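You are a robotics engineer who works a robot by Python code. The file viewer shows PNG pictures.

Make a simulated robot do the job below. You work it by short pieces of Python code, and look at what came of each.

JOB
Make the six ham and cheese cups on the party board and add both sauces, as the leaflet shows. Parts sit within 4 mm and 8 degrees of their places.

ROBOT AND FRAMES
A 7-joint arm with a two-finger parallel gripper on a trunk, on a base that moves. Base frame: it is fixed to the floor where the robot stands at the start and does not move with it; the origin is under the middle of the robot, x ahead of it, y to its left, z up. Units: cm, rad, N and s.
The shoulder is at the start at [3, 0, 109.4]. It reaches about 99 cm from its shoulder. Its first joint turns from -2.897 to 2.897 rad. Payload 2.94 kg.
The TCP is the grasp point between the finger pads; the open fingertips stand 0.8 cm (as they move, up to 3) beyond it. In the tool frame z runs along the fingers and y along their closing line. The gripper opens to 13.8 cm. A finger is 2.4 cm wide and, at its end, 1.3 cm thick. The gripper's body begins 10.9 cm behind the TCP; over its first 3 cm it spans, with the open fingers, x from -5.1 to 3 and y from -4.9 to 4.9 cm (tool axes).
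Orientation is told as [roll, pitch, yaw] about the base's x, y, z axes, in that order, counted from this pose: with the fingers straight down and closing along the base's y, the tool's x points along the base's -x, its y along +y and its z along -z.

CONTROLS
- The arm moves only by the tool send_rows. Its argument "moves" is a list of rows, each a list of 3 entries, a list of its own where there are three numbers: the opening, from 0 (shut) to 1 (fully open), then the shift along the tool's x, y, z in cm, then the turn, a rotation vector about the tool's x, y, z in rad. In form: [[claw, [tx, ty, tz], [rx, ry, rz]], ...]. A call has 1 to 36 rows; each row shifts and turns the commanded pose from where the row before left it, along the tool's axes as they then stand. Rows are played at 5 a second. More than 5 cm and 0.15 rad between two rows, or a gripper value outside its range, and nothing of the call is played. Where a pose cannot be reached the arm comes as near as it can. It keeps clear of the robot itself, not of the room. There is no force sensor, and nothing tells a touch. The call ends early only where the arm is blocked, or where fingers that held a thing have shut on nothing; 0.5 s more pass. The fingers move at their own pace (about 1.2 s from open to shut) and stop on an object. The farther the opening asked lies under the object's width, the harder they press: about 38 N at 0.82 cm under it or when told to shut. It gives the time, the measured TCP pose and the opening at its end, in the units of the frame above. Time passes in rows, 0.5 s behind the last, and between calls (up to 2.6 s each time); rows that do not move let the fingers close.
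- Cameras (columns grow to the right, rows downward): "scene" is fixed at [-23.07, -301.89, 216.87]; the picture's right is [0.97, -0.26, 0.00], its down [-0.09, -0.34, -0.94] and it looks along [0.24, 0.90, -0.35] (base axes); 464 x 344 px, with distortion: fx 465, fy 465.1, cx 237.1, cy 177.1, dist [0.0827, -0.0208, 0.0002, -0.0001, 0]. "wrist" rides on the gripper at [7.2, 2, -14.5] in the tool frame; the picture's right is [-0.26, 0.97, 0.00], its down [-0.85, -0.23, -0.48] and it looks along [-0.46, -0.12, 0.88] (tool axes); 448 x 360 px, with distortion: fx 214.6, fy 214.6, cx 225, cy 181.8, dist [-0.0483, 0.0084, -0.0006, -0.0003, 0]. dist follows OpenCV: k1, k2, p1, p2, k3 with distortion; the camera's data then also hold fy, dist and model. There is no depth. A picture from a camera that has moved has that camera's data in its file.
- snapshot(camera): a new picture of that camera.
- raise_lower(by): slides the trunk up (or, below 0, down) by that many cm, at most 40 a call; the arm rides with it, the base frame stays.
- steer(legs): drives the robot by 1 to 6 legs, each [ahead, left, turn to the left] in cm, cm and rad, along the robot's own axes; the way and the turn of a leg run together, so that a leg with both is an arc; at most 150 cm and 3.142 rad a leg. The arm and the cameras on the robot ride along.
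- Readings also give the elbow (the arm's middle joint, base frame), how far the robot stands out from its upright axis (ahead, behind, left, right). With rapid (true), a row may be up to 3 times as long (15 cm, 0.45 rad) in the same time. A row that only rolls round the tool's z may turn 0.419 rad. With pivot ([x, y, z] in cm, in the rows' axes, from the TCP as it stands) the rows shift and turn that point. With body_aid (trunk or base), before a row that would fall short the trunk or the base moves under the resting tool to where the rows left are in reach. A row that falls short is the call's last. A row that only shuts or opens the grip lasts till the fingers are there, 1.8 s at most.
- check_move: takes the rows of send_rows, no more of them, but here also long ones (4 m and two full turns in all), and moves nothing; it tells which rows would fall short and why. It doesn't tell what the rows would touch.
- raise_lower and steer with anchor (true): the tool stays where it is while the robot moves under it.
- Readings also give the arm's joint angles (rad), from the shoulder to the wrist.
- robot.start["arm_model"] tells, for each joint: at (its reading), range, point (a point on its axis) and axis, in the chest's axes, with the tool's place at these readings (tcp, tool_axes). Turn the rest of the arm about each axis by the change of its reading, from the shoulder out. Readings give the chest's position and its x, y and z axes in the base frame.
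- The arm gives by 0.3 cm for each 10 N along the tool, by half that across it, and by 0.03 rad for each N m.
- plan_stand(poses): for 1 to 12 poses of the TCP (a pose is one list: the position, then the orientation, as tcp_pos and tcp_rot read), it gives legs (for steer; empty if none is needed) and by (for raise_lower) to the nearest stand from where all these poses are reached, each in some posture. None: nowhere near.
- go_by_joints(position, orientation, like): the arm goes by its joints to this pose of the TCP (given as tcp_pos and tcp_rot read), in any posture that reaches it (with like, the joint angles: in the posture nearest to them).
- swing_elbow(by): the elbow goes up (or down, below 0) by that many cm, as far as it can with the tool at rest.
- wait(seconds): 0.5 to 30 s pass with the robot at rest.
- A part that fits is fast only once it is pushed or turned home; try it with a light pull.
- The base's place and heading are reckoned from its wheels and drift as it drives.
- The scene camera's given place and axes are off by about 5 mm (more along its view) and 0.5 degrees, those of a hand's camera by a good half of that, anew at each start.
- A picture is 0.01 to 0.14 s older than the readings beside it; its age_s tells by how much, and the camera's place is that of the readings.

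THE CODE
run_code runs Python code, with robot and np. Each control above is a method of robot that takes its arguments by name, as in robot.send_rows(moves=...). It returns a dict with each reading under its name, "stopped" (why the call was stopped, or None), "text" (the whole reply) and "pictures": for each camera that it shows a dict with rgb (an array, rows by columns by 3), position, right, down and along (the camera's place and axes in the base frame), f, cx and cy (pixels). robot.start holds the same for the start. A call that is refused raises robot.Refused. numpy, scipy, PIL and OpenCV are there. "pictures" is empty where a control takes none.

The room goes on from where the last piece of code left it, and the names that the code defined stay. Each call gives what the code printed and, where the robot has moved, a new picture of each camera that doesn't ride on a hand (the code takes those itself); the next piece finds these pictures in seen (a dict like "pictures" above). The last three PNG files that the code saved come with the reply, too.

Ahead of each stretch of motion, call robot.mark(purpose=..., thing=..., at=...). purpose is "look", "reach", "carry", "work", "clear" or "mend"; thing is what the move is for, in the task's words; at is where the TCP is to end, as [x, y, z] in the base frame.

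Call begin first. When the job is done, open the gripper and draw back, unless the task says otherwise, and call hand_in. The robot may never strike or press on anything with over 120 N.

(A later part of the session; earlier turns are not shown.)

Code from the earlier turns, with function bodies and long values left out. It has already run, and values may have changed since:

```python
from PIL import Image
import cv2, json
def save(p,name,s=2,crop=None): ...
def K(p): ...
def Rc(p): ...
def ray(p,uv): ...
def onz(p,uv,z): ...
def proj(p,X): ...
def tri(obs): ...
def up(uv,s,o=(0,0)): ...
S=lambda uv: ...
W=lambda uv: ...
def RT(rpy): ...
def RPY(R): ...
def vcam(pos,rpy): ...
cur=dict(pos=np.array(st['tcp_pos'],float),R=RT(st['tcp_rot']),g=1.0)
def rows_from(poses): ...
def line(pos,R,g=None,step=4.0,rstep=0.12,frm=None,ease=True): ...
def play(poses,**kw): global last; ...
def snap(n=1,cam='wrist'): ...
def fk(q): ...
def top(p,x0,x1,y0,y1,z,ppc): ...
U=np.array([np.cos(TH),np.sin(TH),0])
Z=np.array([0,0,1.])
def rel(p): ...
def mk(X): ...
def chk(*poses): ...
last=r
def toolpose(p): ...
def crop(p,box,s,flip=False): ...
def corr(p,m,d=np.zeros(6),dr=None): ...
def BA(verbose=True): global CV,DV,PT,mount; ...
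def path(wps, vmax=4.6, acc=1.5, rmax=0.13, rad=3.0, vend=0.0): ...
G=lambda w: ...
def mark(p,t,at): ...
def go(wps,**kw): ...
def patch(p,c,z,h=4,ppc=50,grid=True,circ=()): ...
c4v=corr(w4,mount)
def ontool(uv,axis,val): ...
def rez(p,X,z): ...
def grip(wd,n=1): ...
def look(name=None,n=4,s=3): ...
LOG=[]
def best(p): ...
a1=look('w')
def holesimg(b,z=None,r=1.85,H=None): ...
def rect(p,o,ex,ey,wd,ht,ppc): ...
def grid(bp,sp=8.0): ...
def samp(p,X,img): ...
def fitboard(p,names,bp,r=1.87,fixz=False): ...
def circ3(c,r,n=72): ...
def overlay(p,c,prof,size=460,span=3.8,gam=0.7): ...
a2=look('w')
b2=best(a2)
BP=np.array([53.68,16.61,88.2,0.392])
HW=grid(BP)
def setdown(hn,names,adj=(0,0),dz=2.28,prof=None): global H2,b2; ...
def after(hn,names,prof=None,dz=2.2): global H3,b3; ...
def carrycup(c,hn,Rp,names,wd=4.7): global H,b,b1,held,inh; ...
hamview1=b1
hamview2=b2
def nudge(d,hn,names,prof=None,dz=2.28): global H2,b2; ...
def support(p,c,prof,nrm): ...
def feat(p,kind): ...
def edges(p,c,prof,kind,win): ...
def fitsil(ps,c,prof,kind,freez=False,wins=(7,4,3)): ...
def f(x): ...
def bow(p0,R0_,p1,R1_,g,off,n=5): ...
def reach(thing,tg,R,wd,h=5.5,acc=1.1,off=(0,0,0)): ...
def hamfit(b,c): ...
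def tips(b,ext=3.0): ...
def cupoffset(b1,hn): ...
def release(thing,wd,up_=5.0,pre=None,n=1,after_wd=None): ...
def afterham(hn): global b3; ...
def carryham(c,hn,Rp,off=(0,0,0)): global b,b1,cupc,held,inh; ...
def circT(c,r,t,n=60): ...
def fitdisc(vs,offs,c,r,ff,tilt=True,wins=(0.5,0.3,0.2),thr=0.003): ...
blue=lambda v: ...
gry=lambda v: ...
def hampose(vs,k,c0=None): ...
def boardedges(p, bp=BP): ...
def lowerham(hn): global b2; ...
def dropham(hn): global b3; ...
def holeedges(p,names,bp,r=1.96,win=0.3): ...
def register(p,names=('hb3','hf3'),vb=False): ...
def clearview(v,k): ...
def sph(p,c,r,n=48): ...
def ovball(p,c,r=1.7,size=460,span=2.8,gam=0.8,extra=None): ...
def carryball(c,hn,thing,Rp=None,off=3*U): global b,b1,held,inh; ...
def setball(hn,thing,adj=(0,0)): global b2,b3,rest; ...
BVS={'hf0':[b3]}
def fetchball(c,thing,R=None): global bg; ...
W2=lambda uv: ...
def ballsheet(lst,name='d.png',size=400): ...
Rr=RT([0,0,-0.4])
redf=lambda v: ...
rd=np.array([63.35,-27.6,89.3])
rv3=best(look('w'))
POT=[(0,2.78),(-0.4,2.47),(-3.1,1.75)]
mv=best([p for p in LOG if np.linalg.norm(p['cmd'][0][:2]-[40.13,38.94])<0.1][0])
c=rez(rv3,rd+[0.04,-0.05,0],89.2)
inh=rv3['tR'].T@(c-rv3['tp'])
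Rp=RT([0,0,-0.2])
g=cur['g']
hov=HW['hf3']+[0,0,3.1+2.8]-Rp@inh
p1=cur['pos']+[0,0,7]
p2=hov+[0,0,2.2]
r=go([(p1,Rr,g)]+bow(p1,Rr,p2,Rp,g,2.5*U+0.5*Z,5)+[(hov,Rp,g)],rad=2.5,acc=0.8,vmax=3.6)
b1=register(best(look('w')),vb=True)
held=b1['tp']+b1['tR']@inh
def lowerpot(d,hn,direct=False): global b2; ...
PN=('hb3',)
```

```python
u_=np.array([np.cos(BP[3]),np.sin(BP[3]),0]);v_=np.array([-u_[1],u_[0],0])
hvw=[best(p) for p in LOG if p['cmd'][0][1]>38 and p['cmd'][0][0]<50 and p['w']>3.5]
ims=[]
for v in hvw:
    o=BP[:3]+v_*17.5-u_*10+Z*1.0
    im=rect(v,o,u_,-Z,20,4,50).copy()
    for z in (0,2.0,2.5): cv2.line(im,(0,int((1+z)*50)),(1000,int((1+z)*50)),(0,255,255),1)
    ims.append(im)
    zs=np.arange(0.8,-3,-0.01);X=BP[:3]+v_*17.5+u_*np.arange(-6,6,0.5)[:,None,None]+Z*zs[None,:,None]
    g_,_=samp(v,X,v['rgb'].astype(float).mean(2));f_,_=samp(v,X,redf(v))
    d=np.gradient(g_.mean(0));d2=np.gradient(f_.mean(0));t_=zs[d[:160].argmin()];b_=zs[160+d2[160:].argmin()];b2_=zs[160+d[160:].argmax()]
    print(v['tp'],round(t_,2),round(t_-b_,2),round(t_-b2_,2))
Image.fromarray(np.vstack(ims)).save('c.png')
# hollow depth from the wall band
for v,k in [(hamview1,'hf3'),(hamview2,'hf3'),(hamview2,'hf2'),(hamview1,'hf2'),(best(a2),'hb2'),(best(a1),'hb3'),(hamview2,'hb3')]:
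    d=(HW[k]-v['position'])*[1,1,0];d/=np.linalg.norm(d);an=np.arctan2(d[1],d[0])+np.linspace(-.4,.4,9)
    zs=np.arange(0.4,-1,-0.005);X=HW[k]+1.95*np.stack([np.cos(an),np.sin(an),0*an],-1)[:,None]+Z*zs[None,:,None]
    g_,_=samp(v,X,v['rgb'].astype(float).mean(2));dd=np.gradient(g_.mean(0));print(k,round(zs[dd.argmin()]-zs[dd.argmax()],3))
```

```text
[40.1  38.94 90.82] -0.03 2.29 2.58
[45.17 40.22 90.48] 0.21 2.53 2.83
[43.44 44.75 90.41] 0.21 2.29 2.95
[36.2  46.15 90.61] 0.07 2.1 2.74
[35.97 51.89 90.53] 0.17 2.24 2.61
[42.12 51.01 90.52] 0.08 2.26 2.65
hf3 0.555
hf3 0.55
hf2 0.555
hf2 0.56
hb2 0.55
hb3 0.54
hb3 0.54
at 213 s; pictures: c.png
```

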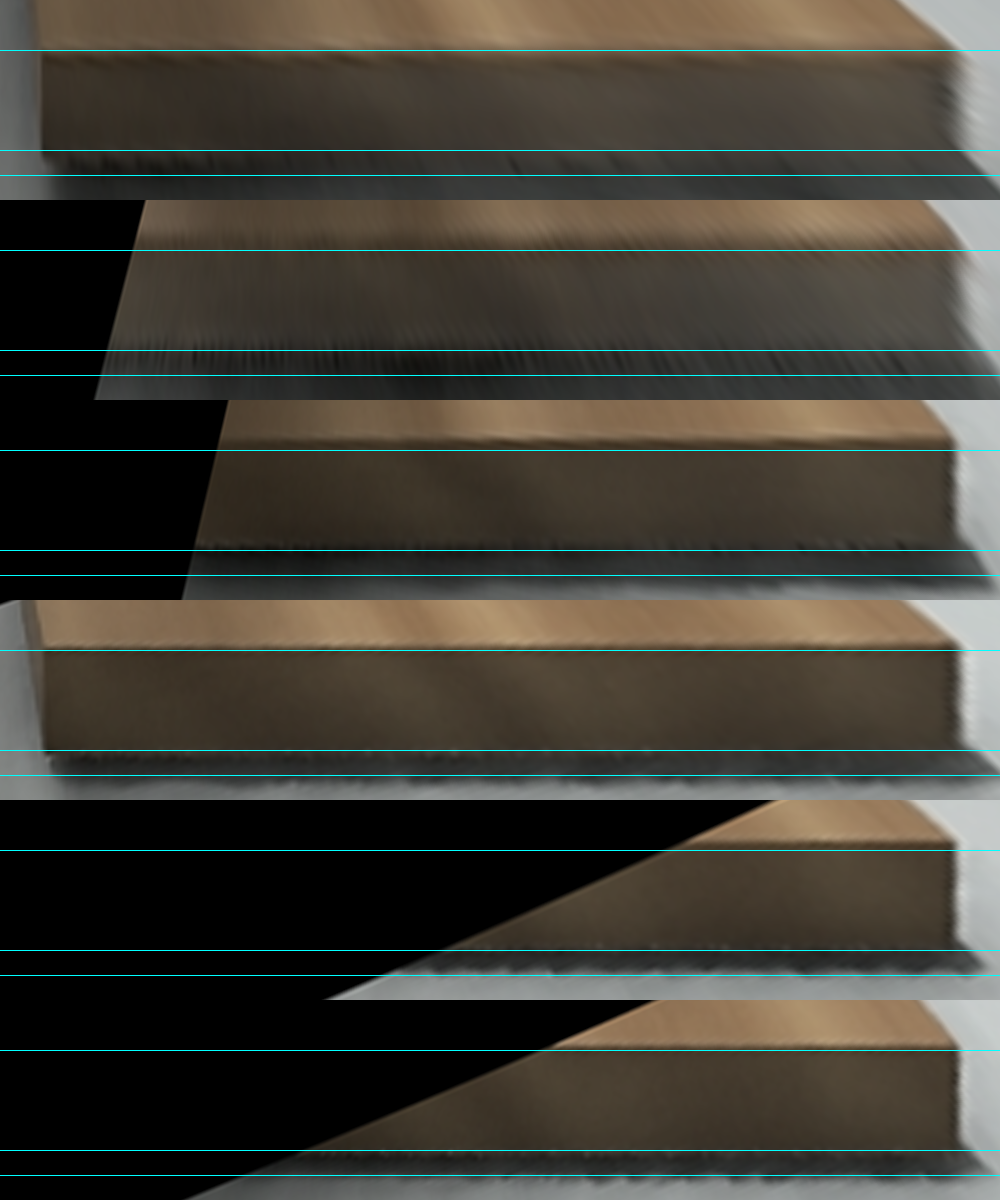

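```python
release('red sauce',7.1,6.0,n=2)
b3=register(best(look()),names=PN,vb=True);rv4=b3
for k in ['hf2','hb2','hb1']: BVS[k].append(b3)
Image.fromarray(overlay(b3,HW['hf3']+[0,0,2.75],POT,600,4.2,0.8)).save('d.png')
pk=np.array([70.6,48.45,89.25]);Rk=RT([0,-0.15,0.9])
tg=pk-Rk[:,2]*1.45
mark('reach','pink sauce',tg)
r=go(bow(cur['pos'],cur['R'],tg+[0,0,5.5],Rk,G(7.1),1.5*Z,6),acc=1.2);print(r['joint angles'])
kv1=best(look('w'))
x,n,m=fitdisc([kv1,c4v,best(LOG[0])],[0*U]*3,pk-[0,0,.3],2.45,redf,False,thr=0.005);print(x,n,m)
Image.fromarray(overlay(kv1,pk,POT,600,4.2,0.9)).save('c.png')
```

```text
t 214.7 tcp [54.37, 4.18, 97.96] [-0.002, -0.003, -0.204] err [-0.12  0.04 -0.05] w 7.11
reg dtcp [-0.04  0.02  0.1 ] [-0.15 -0.24 -0.89] 73 15
t 217.9 tcp [70.47, 48.2, 96.05] [-0.004, -0.144, 0.899] err [ 0.   -0.08 -0.13] w 7.11
[-0.906, 1.093, -0.976, 0.899, 0.874, 1.33, -0.321]
[70.69 48.42 89.15  2.46 -0.    0.  ] 135 0.026704691921164425
at 218 s; pictures: scene, d.png, w.png, c.png
```

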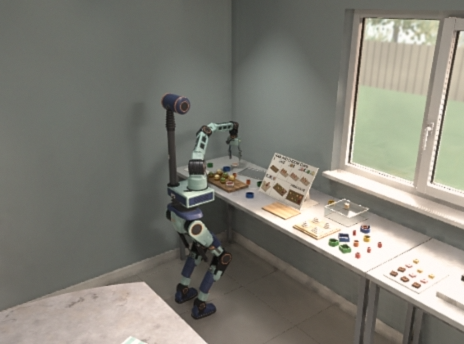

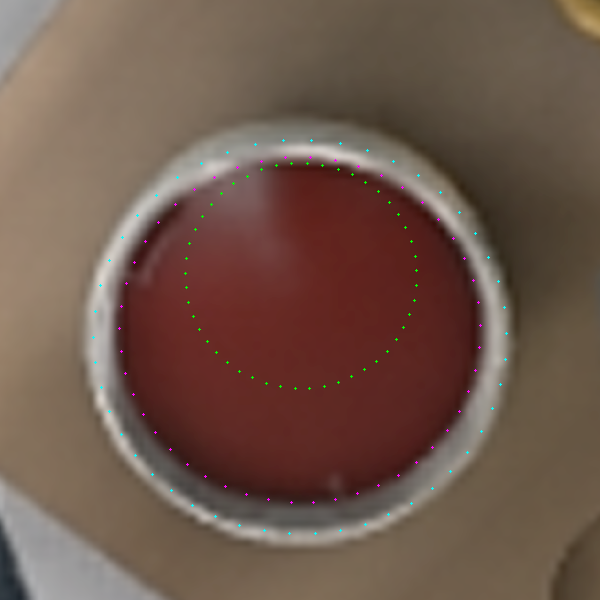

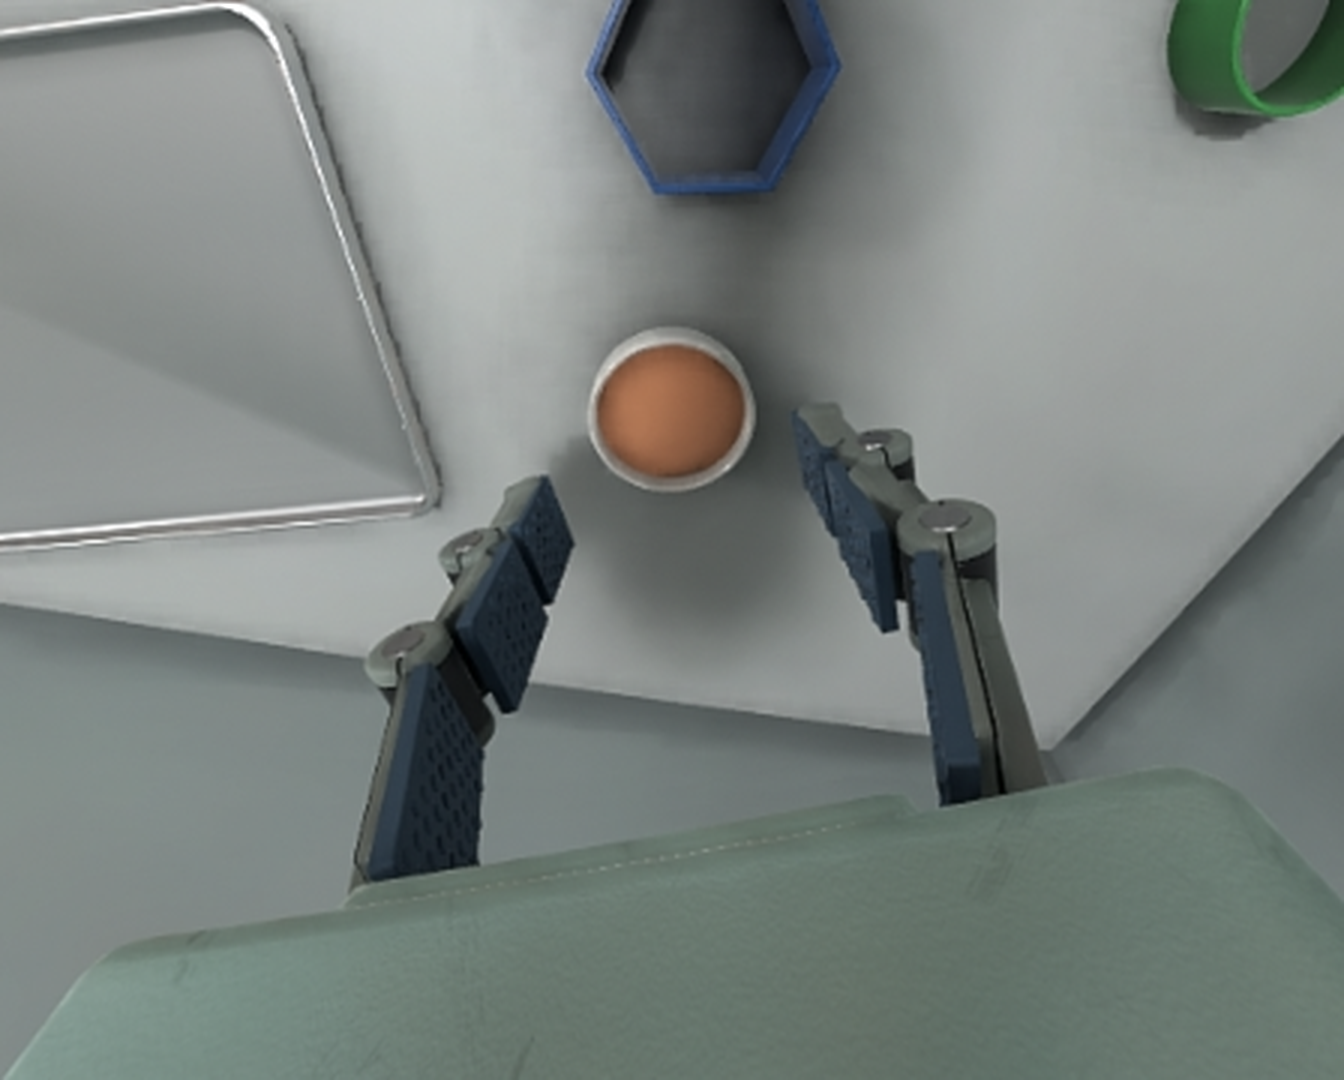

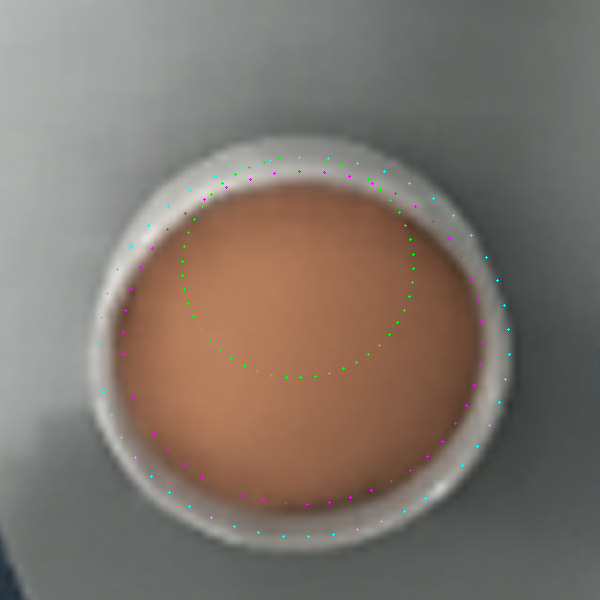

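```python
pk=np.array([70.74,48.49,89.25]);tg=pk-Rk[:,2]*1.5
go([(tg+[0,0,2.2],Rk,G(7.1)),(tg,Rk,G(7.1))],acc=0.9)
grip(5.1);assert last['gripper_width']>5.3
kv3=best(look());inh=kv3['tR'].T@(pk-kv3['tp']);print(inh,kv3['tp']);inh[1]=-0.02;c=kv3['tp']+kv3['tR']@inh
POT=[(0,2.82),(-0.4,2.5),(-3.2,1.75)]
Rp=RT([0,-0.15,0.85]);g=cur['g']
hov=HW['hb3']+[0,0,3.25+2.8]-Rp@inh
mark('carry','pink sauce',hov-[0,0,3.3])
p1=cur['pos']+[-0.3,-0.5,8];p2=hov+[0,0,3.3]
r=go([(p1,Rk,g)]+bow(p1,Rk,p2,Rp,g,1.5*U+0.7*Z,5)+[(hov,Rp,g)],rad=2.5,acc=0.8,vmax=3.6);print(r['joint angles'])
b1=register(best(look('w')),names=PN,vb=True);held=b1['tp']+b1['tR']@inh;print(held-HW['hb3'])
Image.fromarray(np.hstack([overlay(kv3,c,POT,460,4.2,0.8),overlay(b1,held,POT,460,4.2,0.8),overlay(b1,HW['hb3'],[(0,1.95)],460,4.2,0.8)])).save('c.png')
Image.fromarray(np.hstack([overlay(b1,held,POT[:1],700,3.6,1.2),overlay(b1,HW['hf3']+[0,0,2.75],POT,700,4.2,0.8)])).save('d.png')
```

```text
t 219.4 tcp [70.55, 48.25, 90.63] [-0.002, -0.147, 0.899] err [-0.05 -0.06 -0.1 ] w 7.11
t 220.4 tcp [70.55, 48.25, 90.64] [-0.005, -0.147, 0.901] err [-0.05 -0.06 -0.09] w 5.63
[-0.08 -0.07  1.46] [70.5  48.31 90.68]
t 224.6 tcp [61.52, 6.93, 95.79] [-0.002, -0.144, 0.848] err [-0.23  0.09  0.11] w 5.63
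[-1.267, 0.3, -1.445, 2.306, 0.572, 0.757, -1.026]
reg dtcp [-0.08 -0.07 -0.07] [ 1.59  1.31 -1.01] 53 15
[-0.2  -0.09  6.03]
at 225 s; pictures: scene, w.png, c.png, d.png
```

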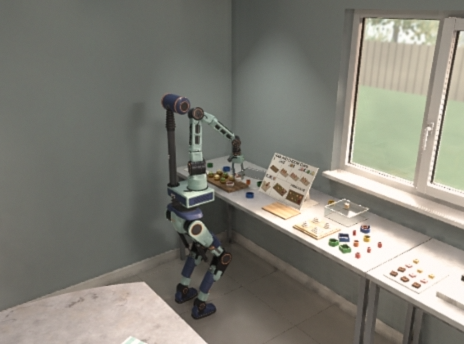

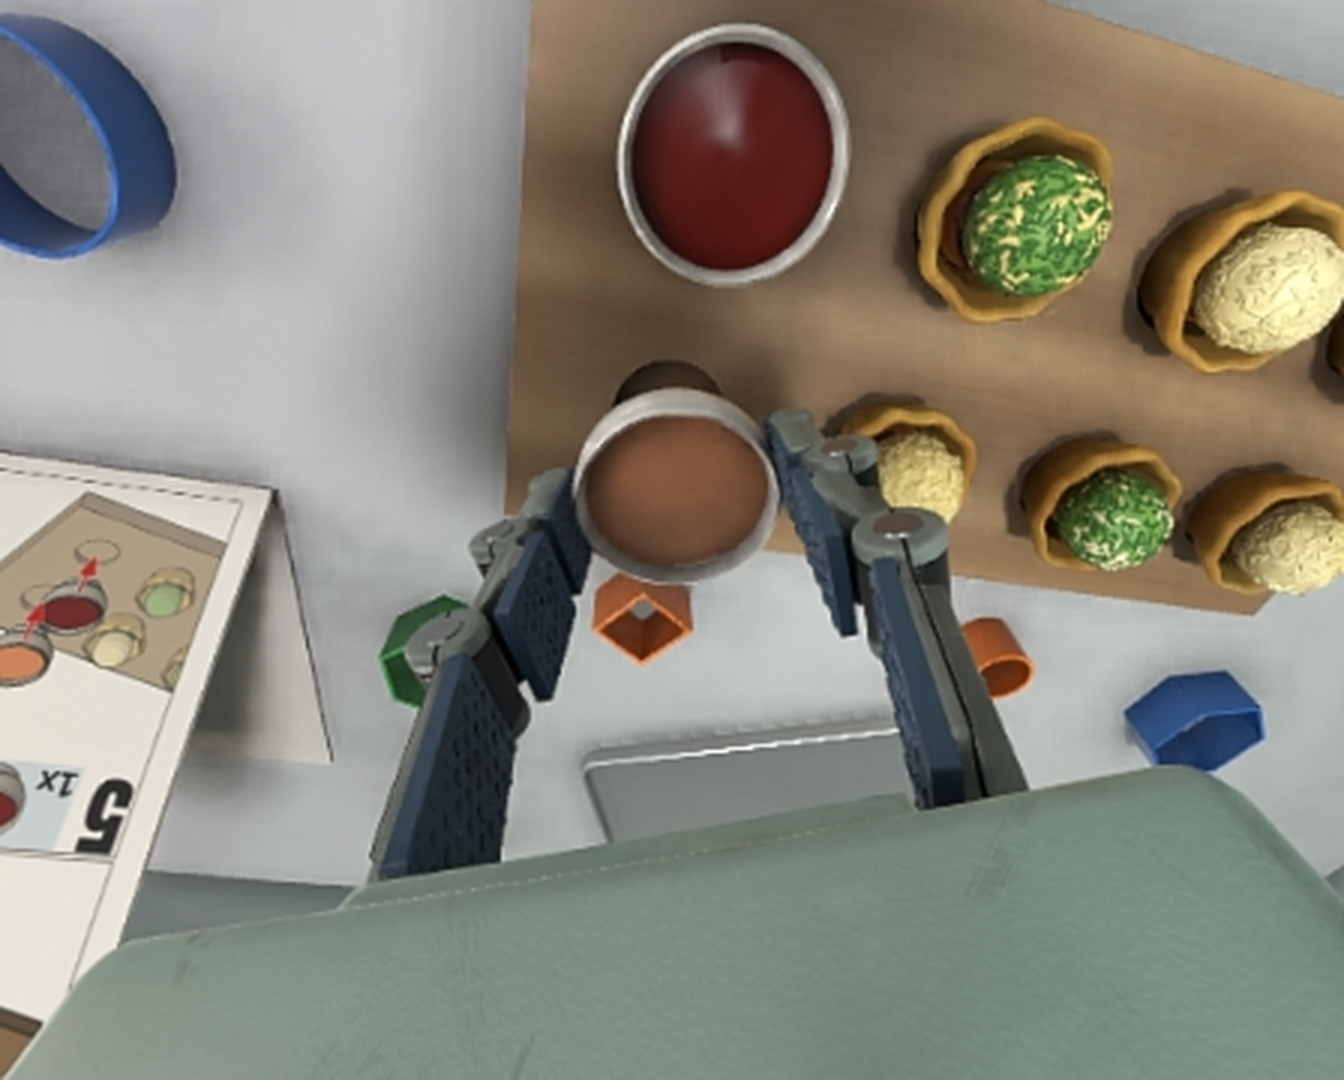

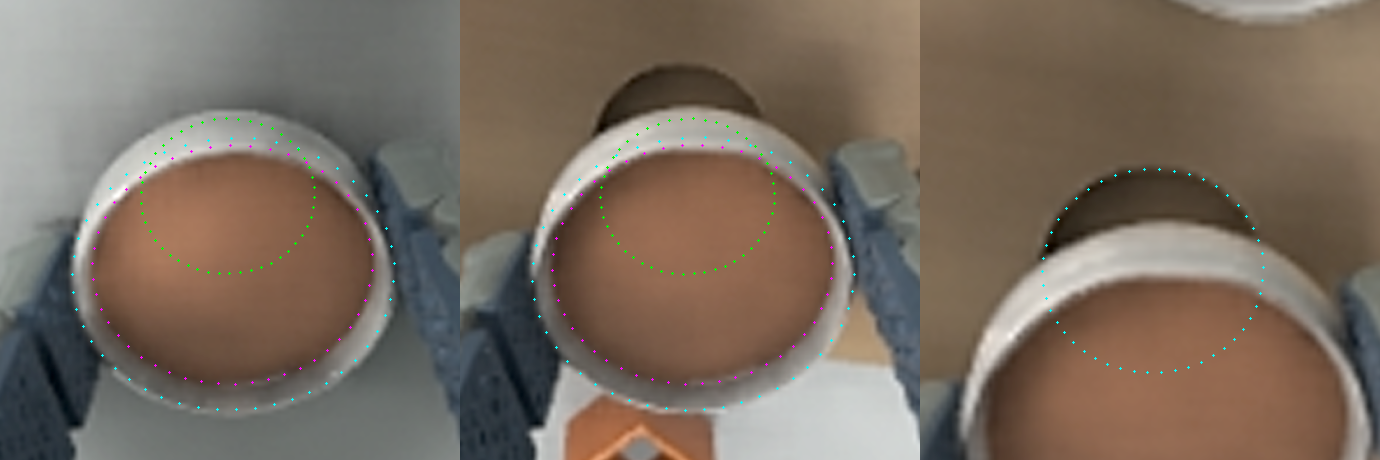

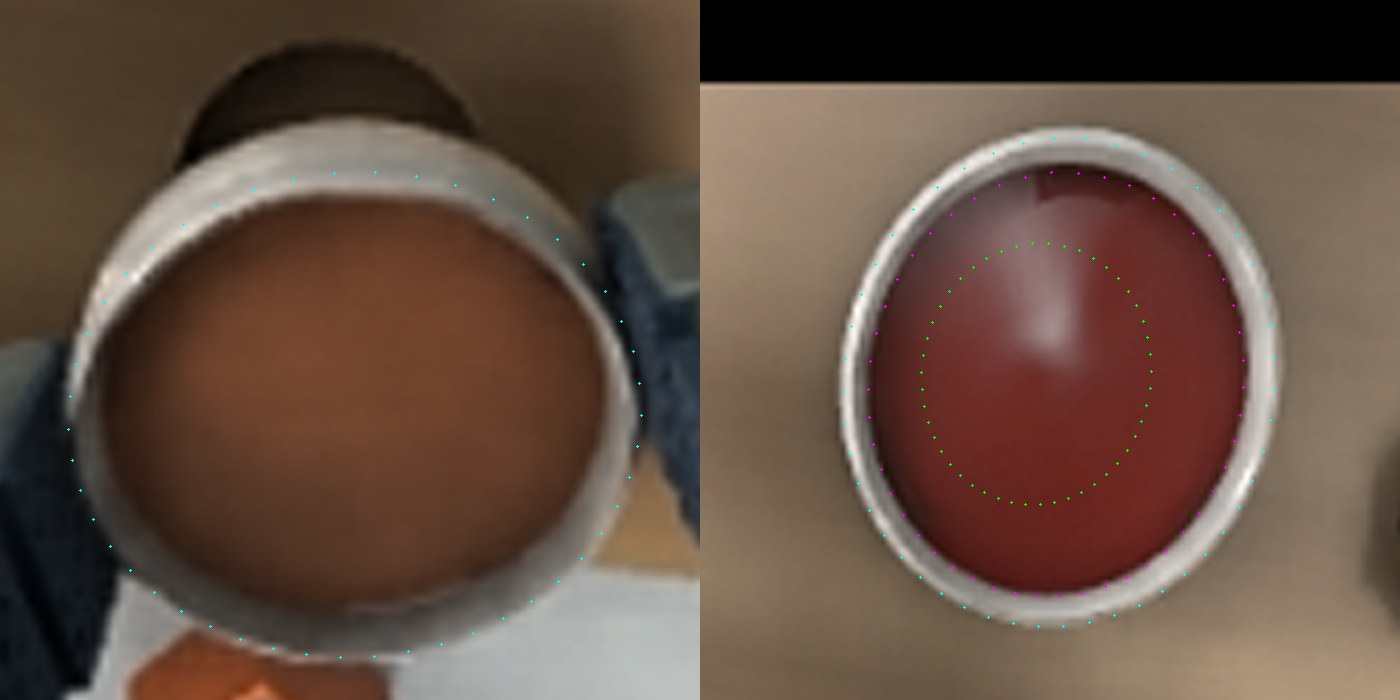

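```python
kv4=b1
for k in ['hf2','hb1']: BVS[k].append(b1)
lowerpot([0.11,0.06,92.4-cur['pos'][2]],'hb3')
```

```text
t 226.0 tcp [61.76, 6.77, 92.41] [-0.001, -0.145, 0.849] err [-0.1  -0.13  0.01] w 5.63
reg dtcp [ 0.17 -0.02 -0.27] [ 0.06 -0.14 -1.55] 49 1
rel hole [ 0.18 -0.03  2.51]
at 226 s; pictures: scene, w.png, c.png
```

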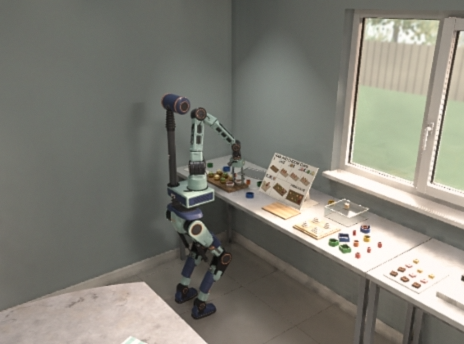

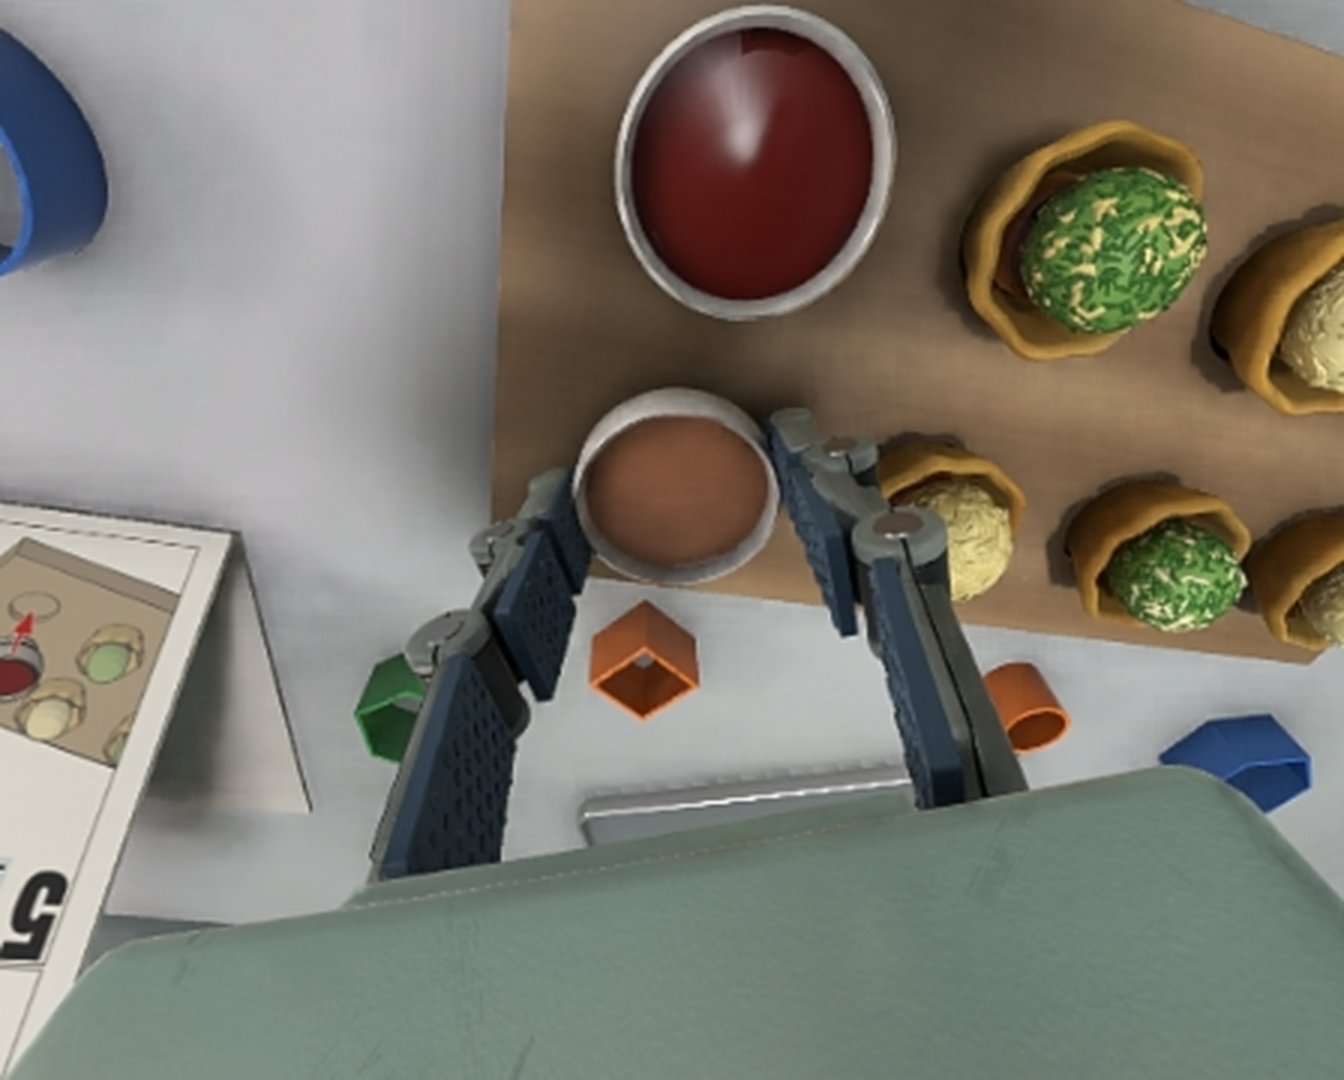

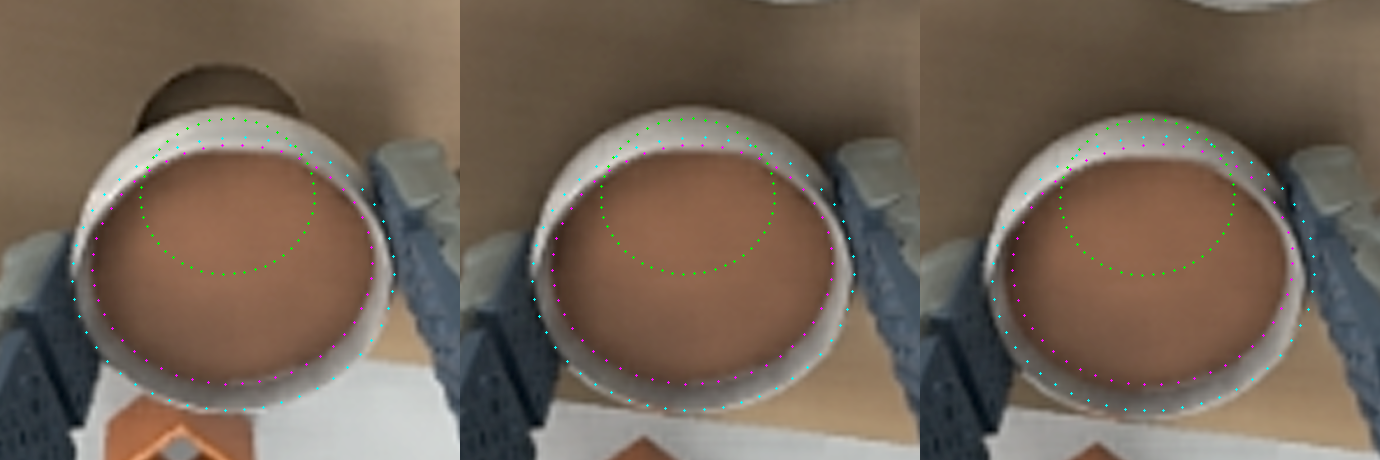

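```python
p=cur['pos'].copy();R=cur['R'].copy();end=np.array([55.5,13.5,105.0])
mark('clear','pink sauce',end)
rows=[(p,R,G(7.0))]*2+path([(p+[0,0,6],R,G(7.0)),(end,RT([0,-0.1,0.62]),1.0)],rad=2.0,acc=1.2)
print(robot.check_move(moves=rows_from(rows))['text'])
play(rows)
fv=register(best(look('w',n=8)),names=(),vb=True)
ims=[]
for k in ['hb0','hb1','hb2','hb3','hf0','hf1','hf2','hf3']:
    ims.append(overlay(fv,HW[k]+[0,0,2.85],POT[:2],350,3.5,0.8) if k[2]=='3' else ovball(fv,HW[k]+[0,0,2.8],size=350,span=3.1,extra=circ3(HW[k]+[0,0,2.3],2.55,48)))
Image.fromarray(np.vstack([np.hstack(ims[:4]),np.hstack(ims[4:])])).save('c.png')
ballsheet([('hf2',v) for v in BVS['hf2'][:3]]+[('hb2',v) for v in BVS['hb2'][:3]]+[('hf1',v) for v in BVS['hf1'][:3]],'e.png')
```

```text
every row is in reach
t 228.9 tcp [55.36, 13.55, 104.96] [-0.001, -0.099, 0.619] err [-0.14  0.05 -0.04] w 13.76
reg dtcp [-0.06 -0.03 -0.02] [ 0.51  1.4  -2.93] 135 0
at 229 s; pictures: scene, w.png, c.png, e.png
```

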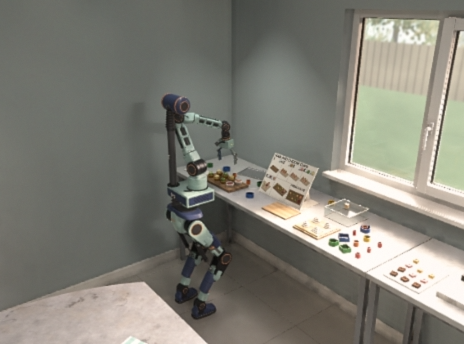

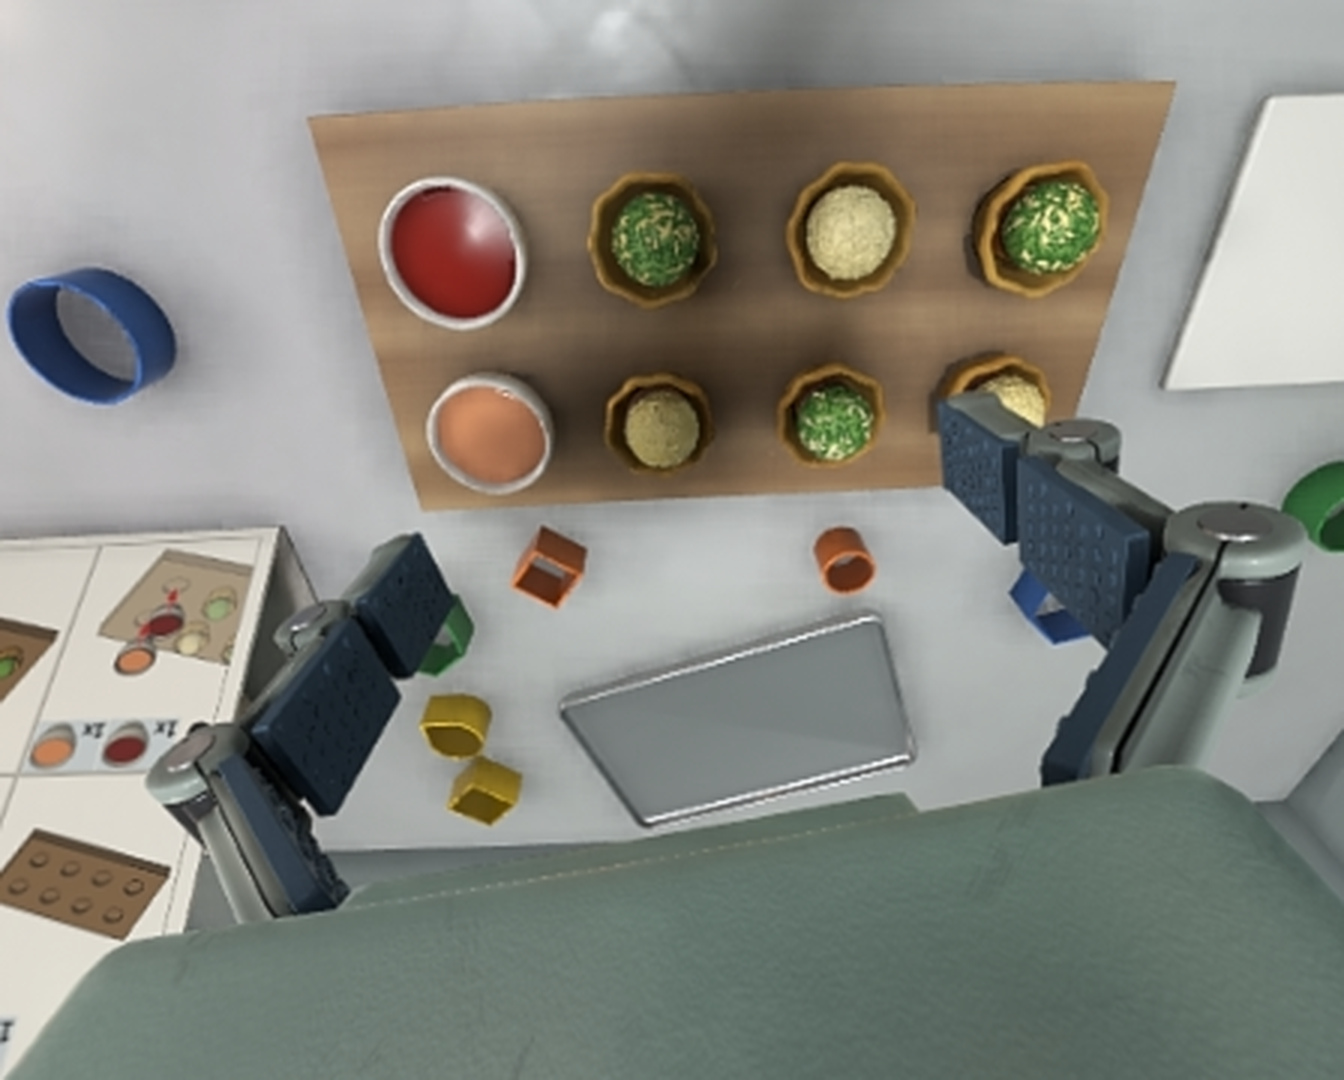

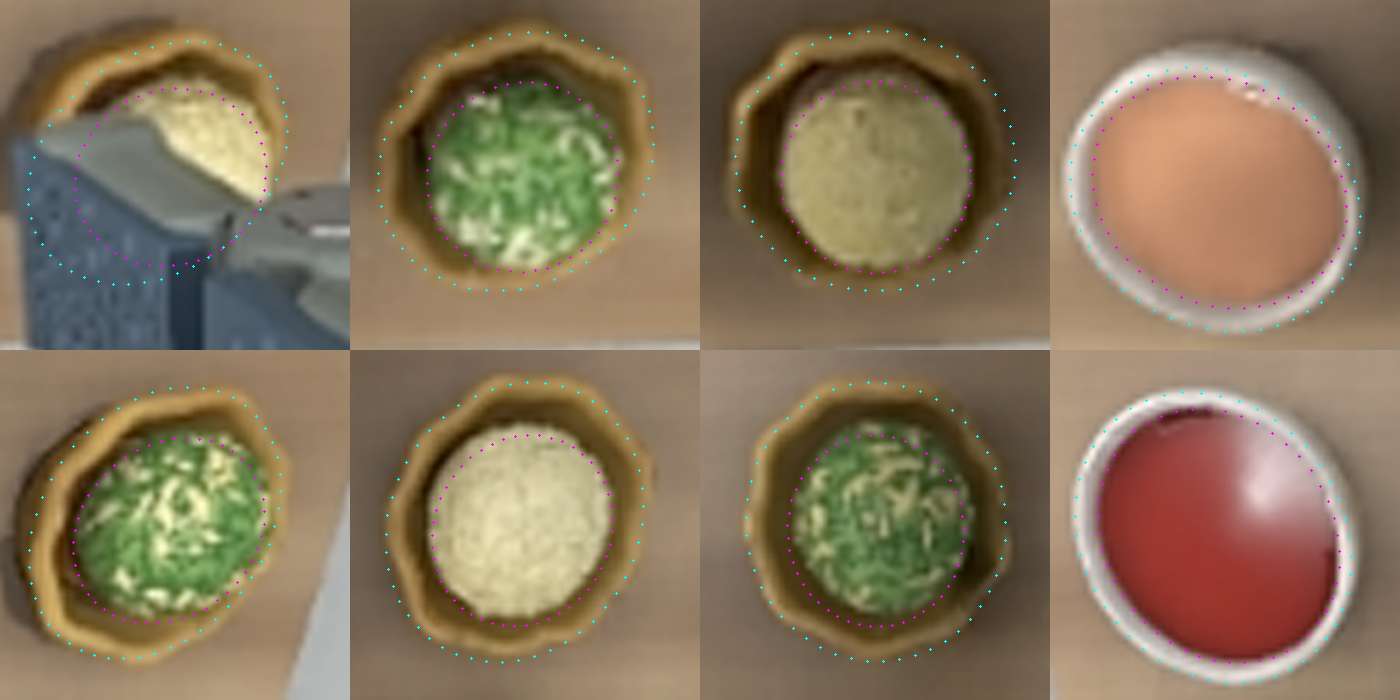

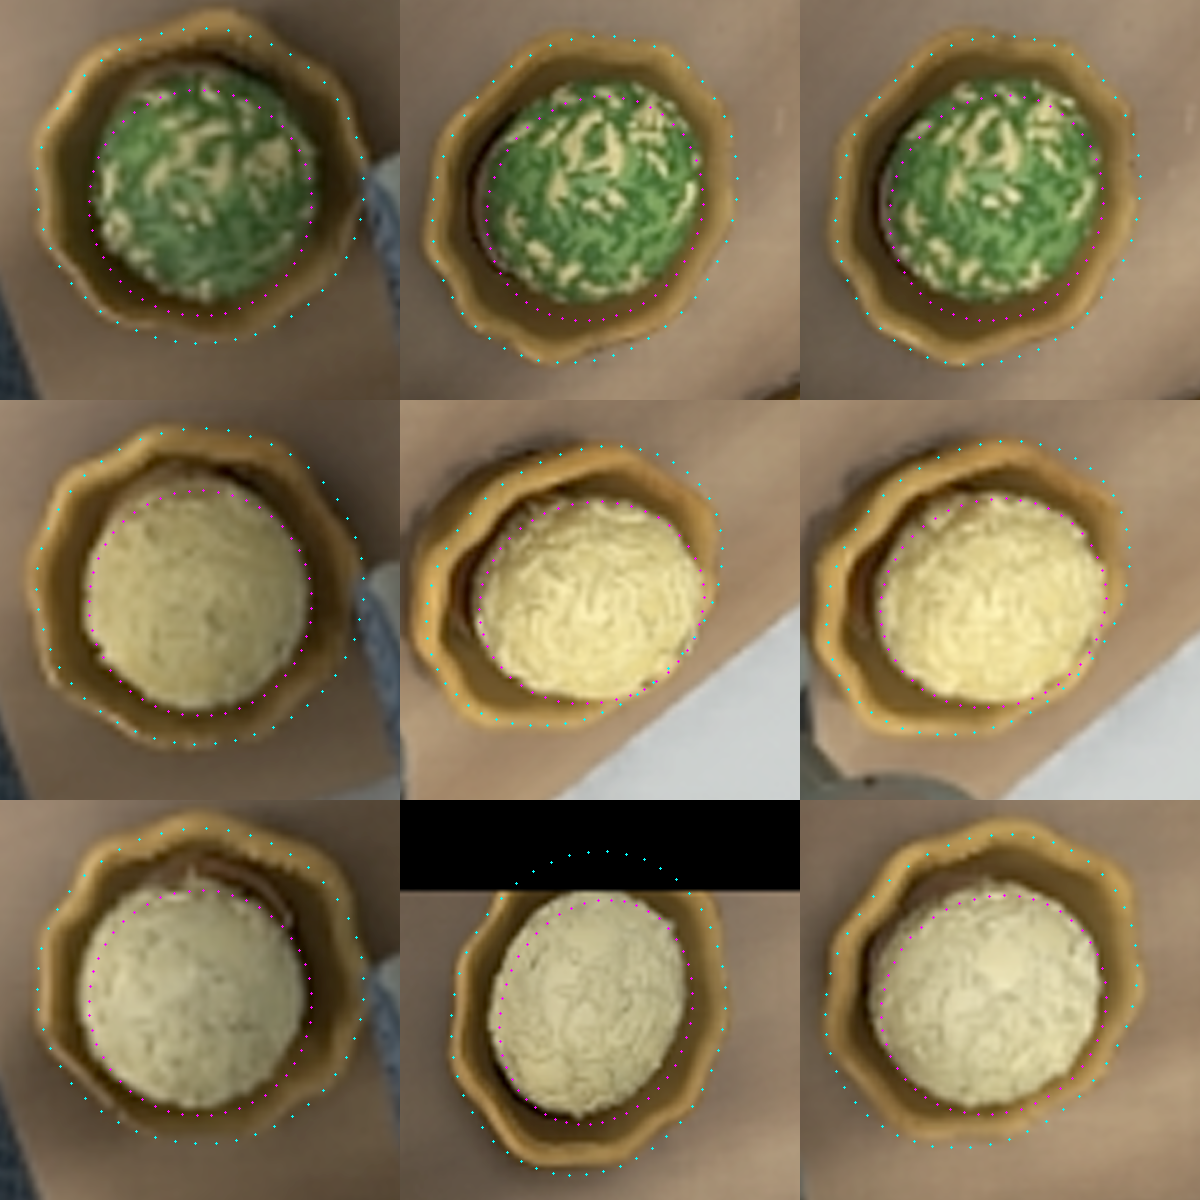

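Request:
hand_in()

```text
Handed in.
```

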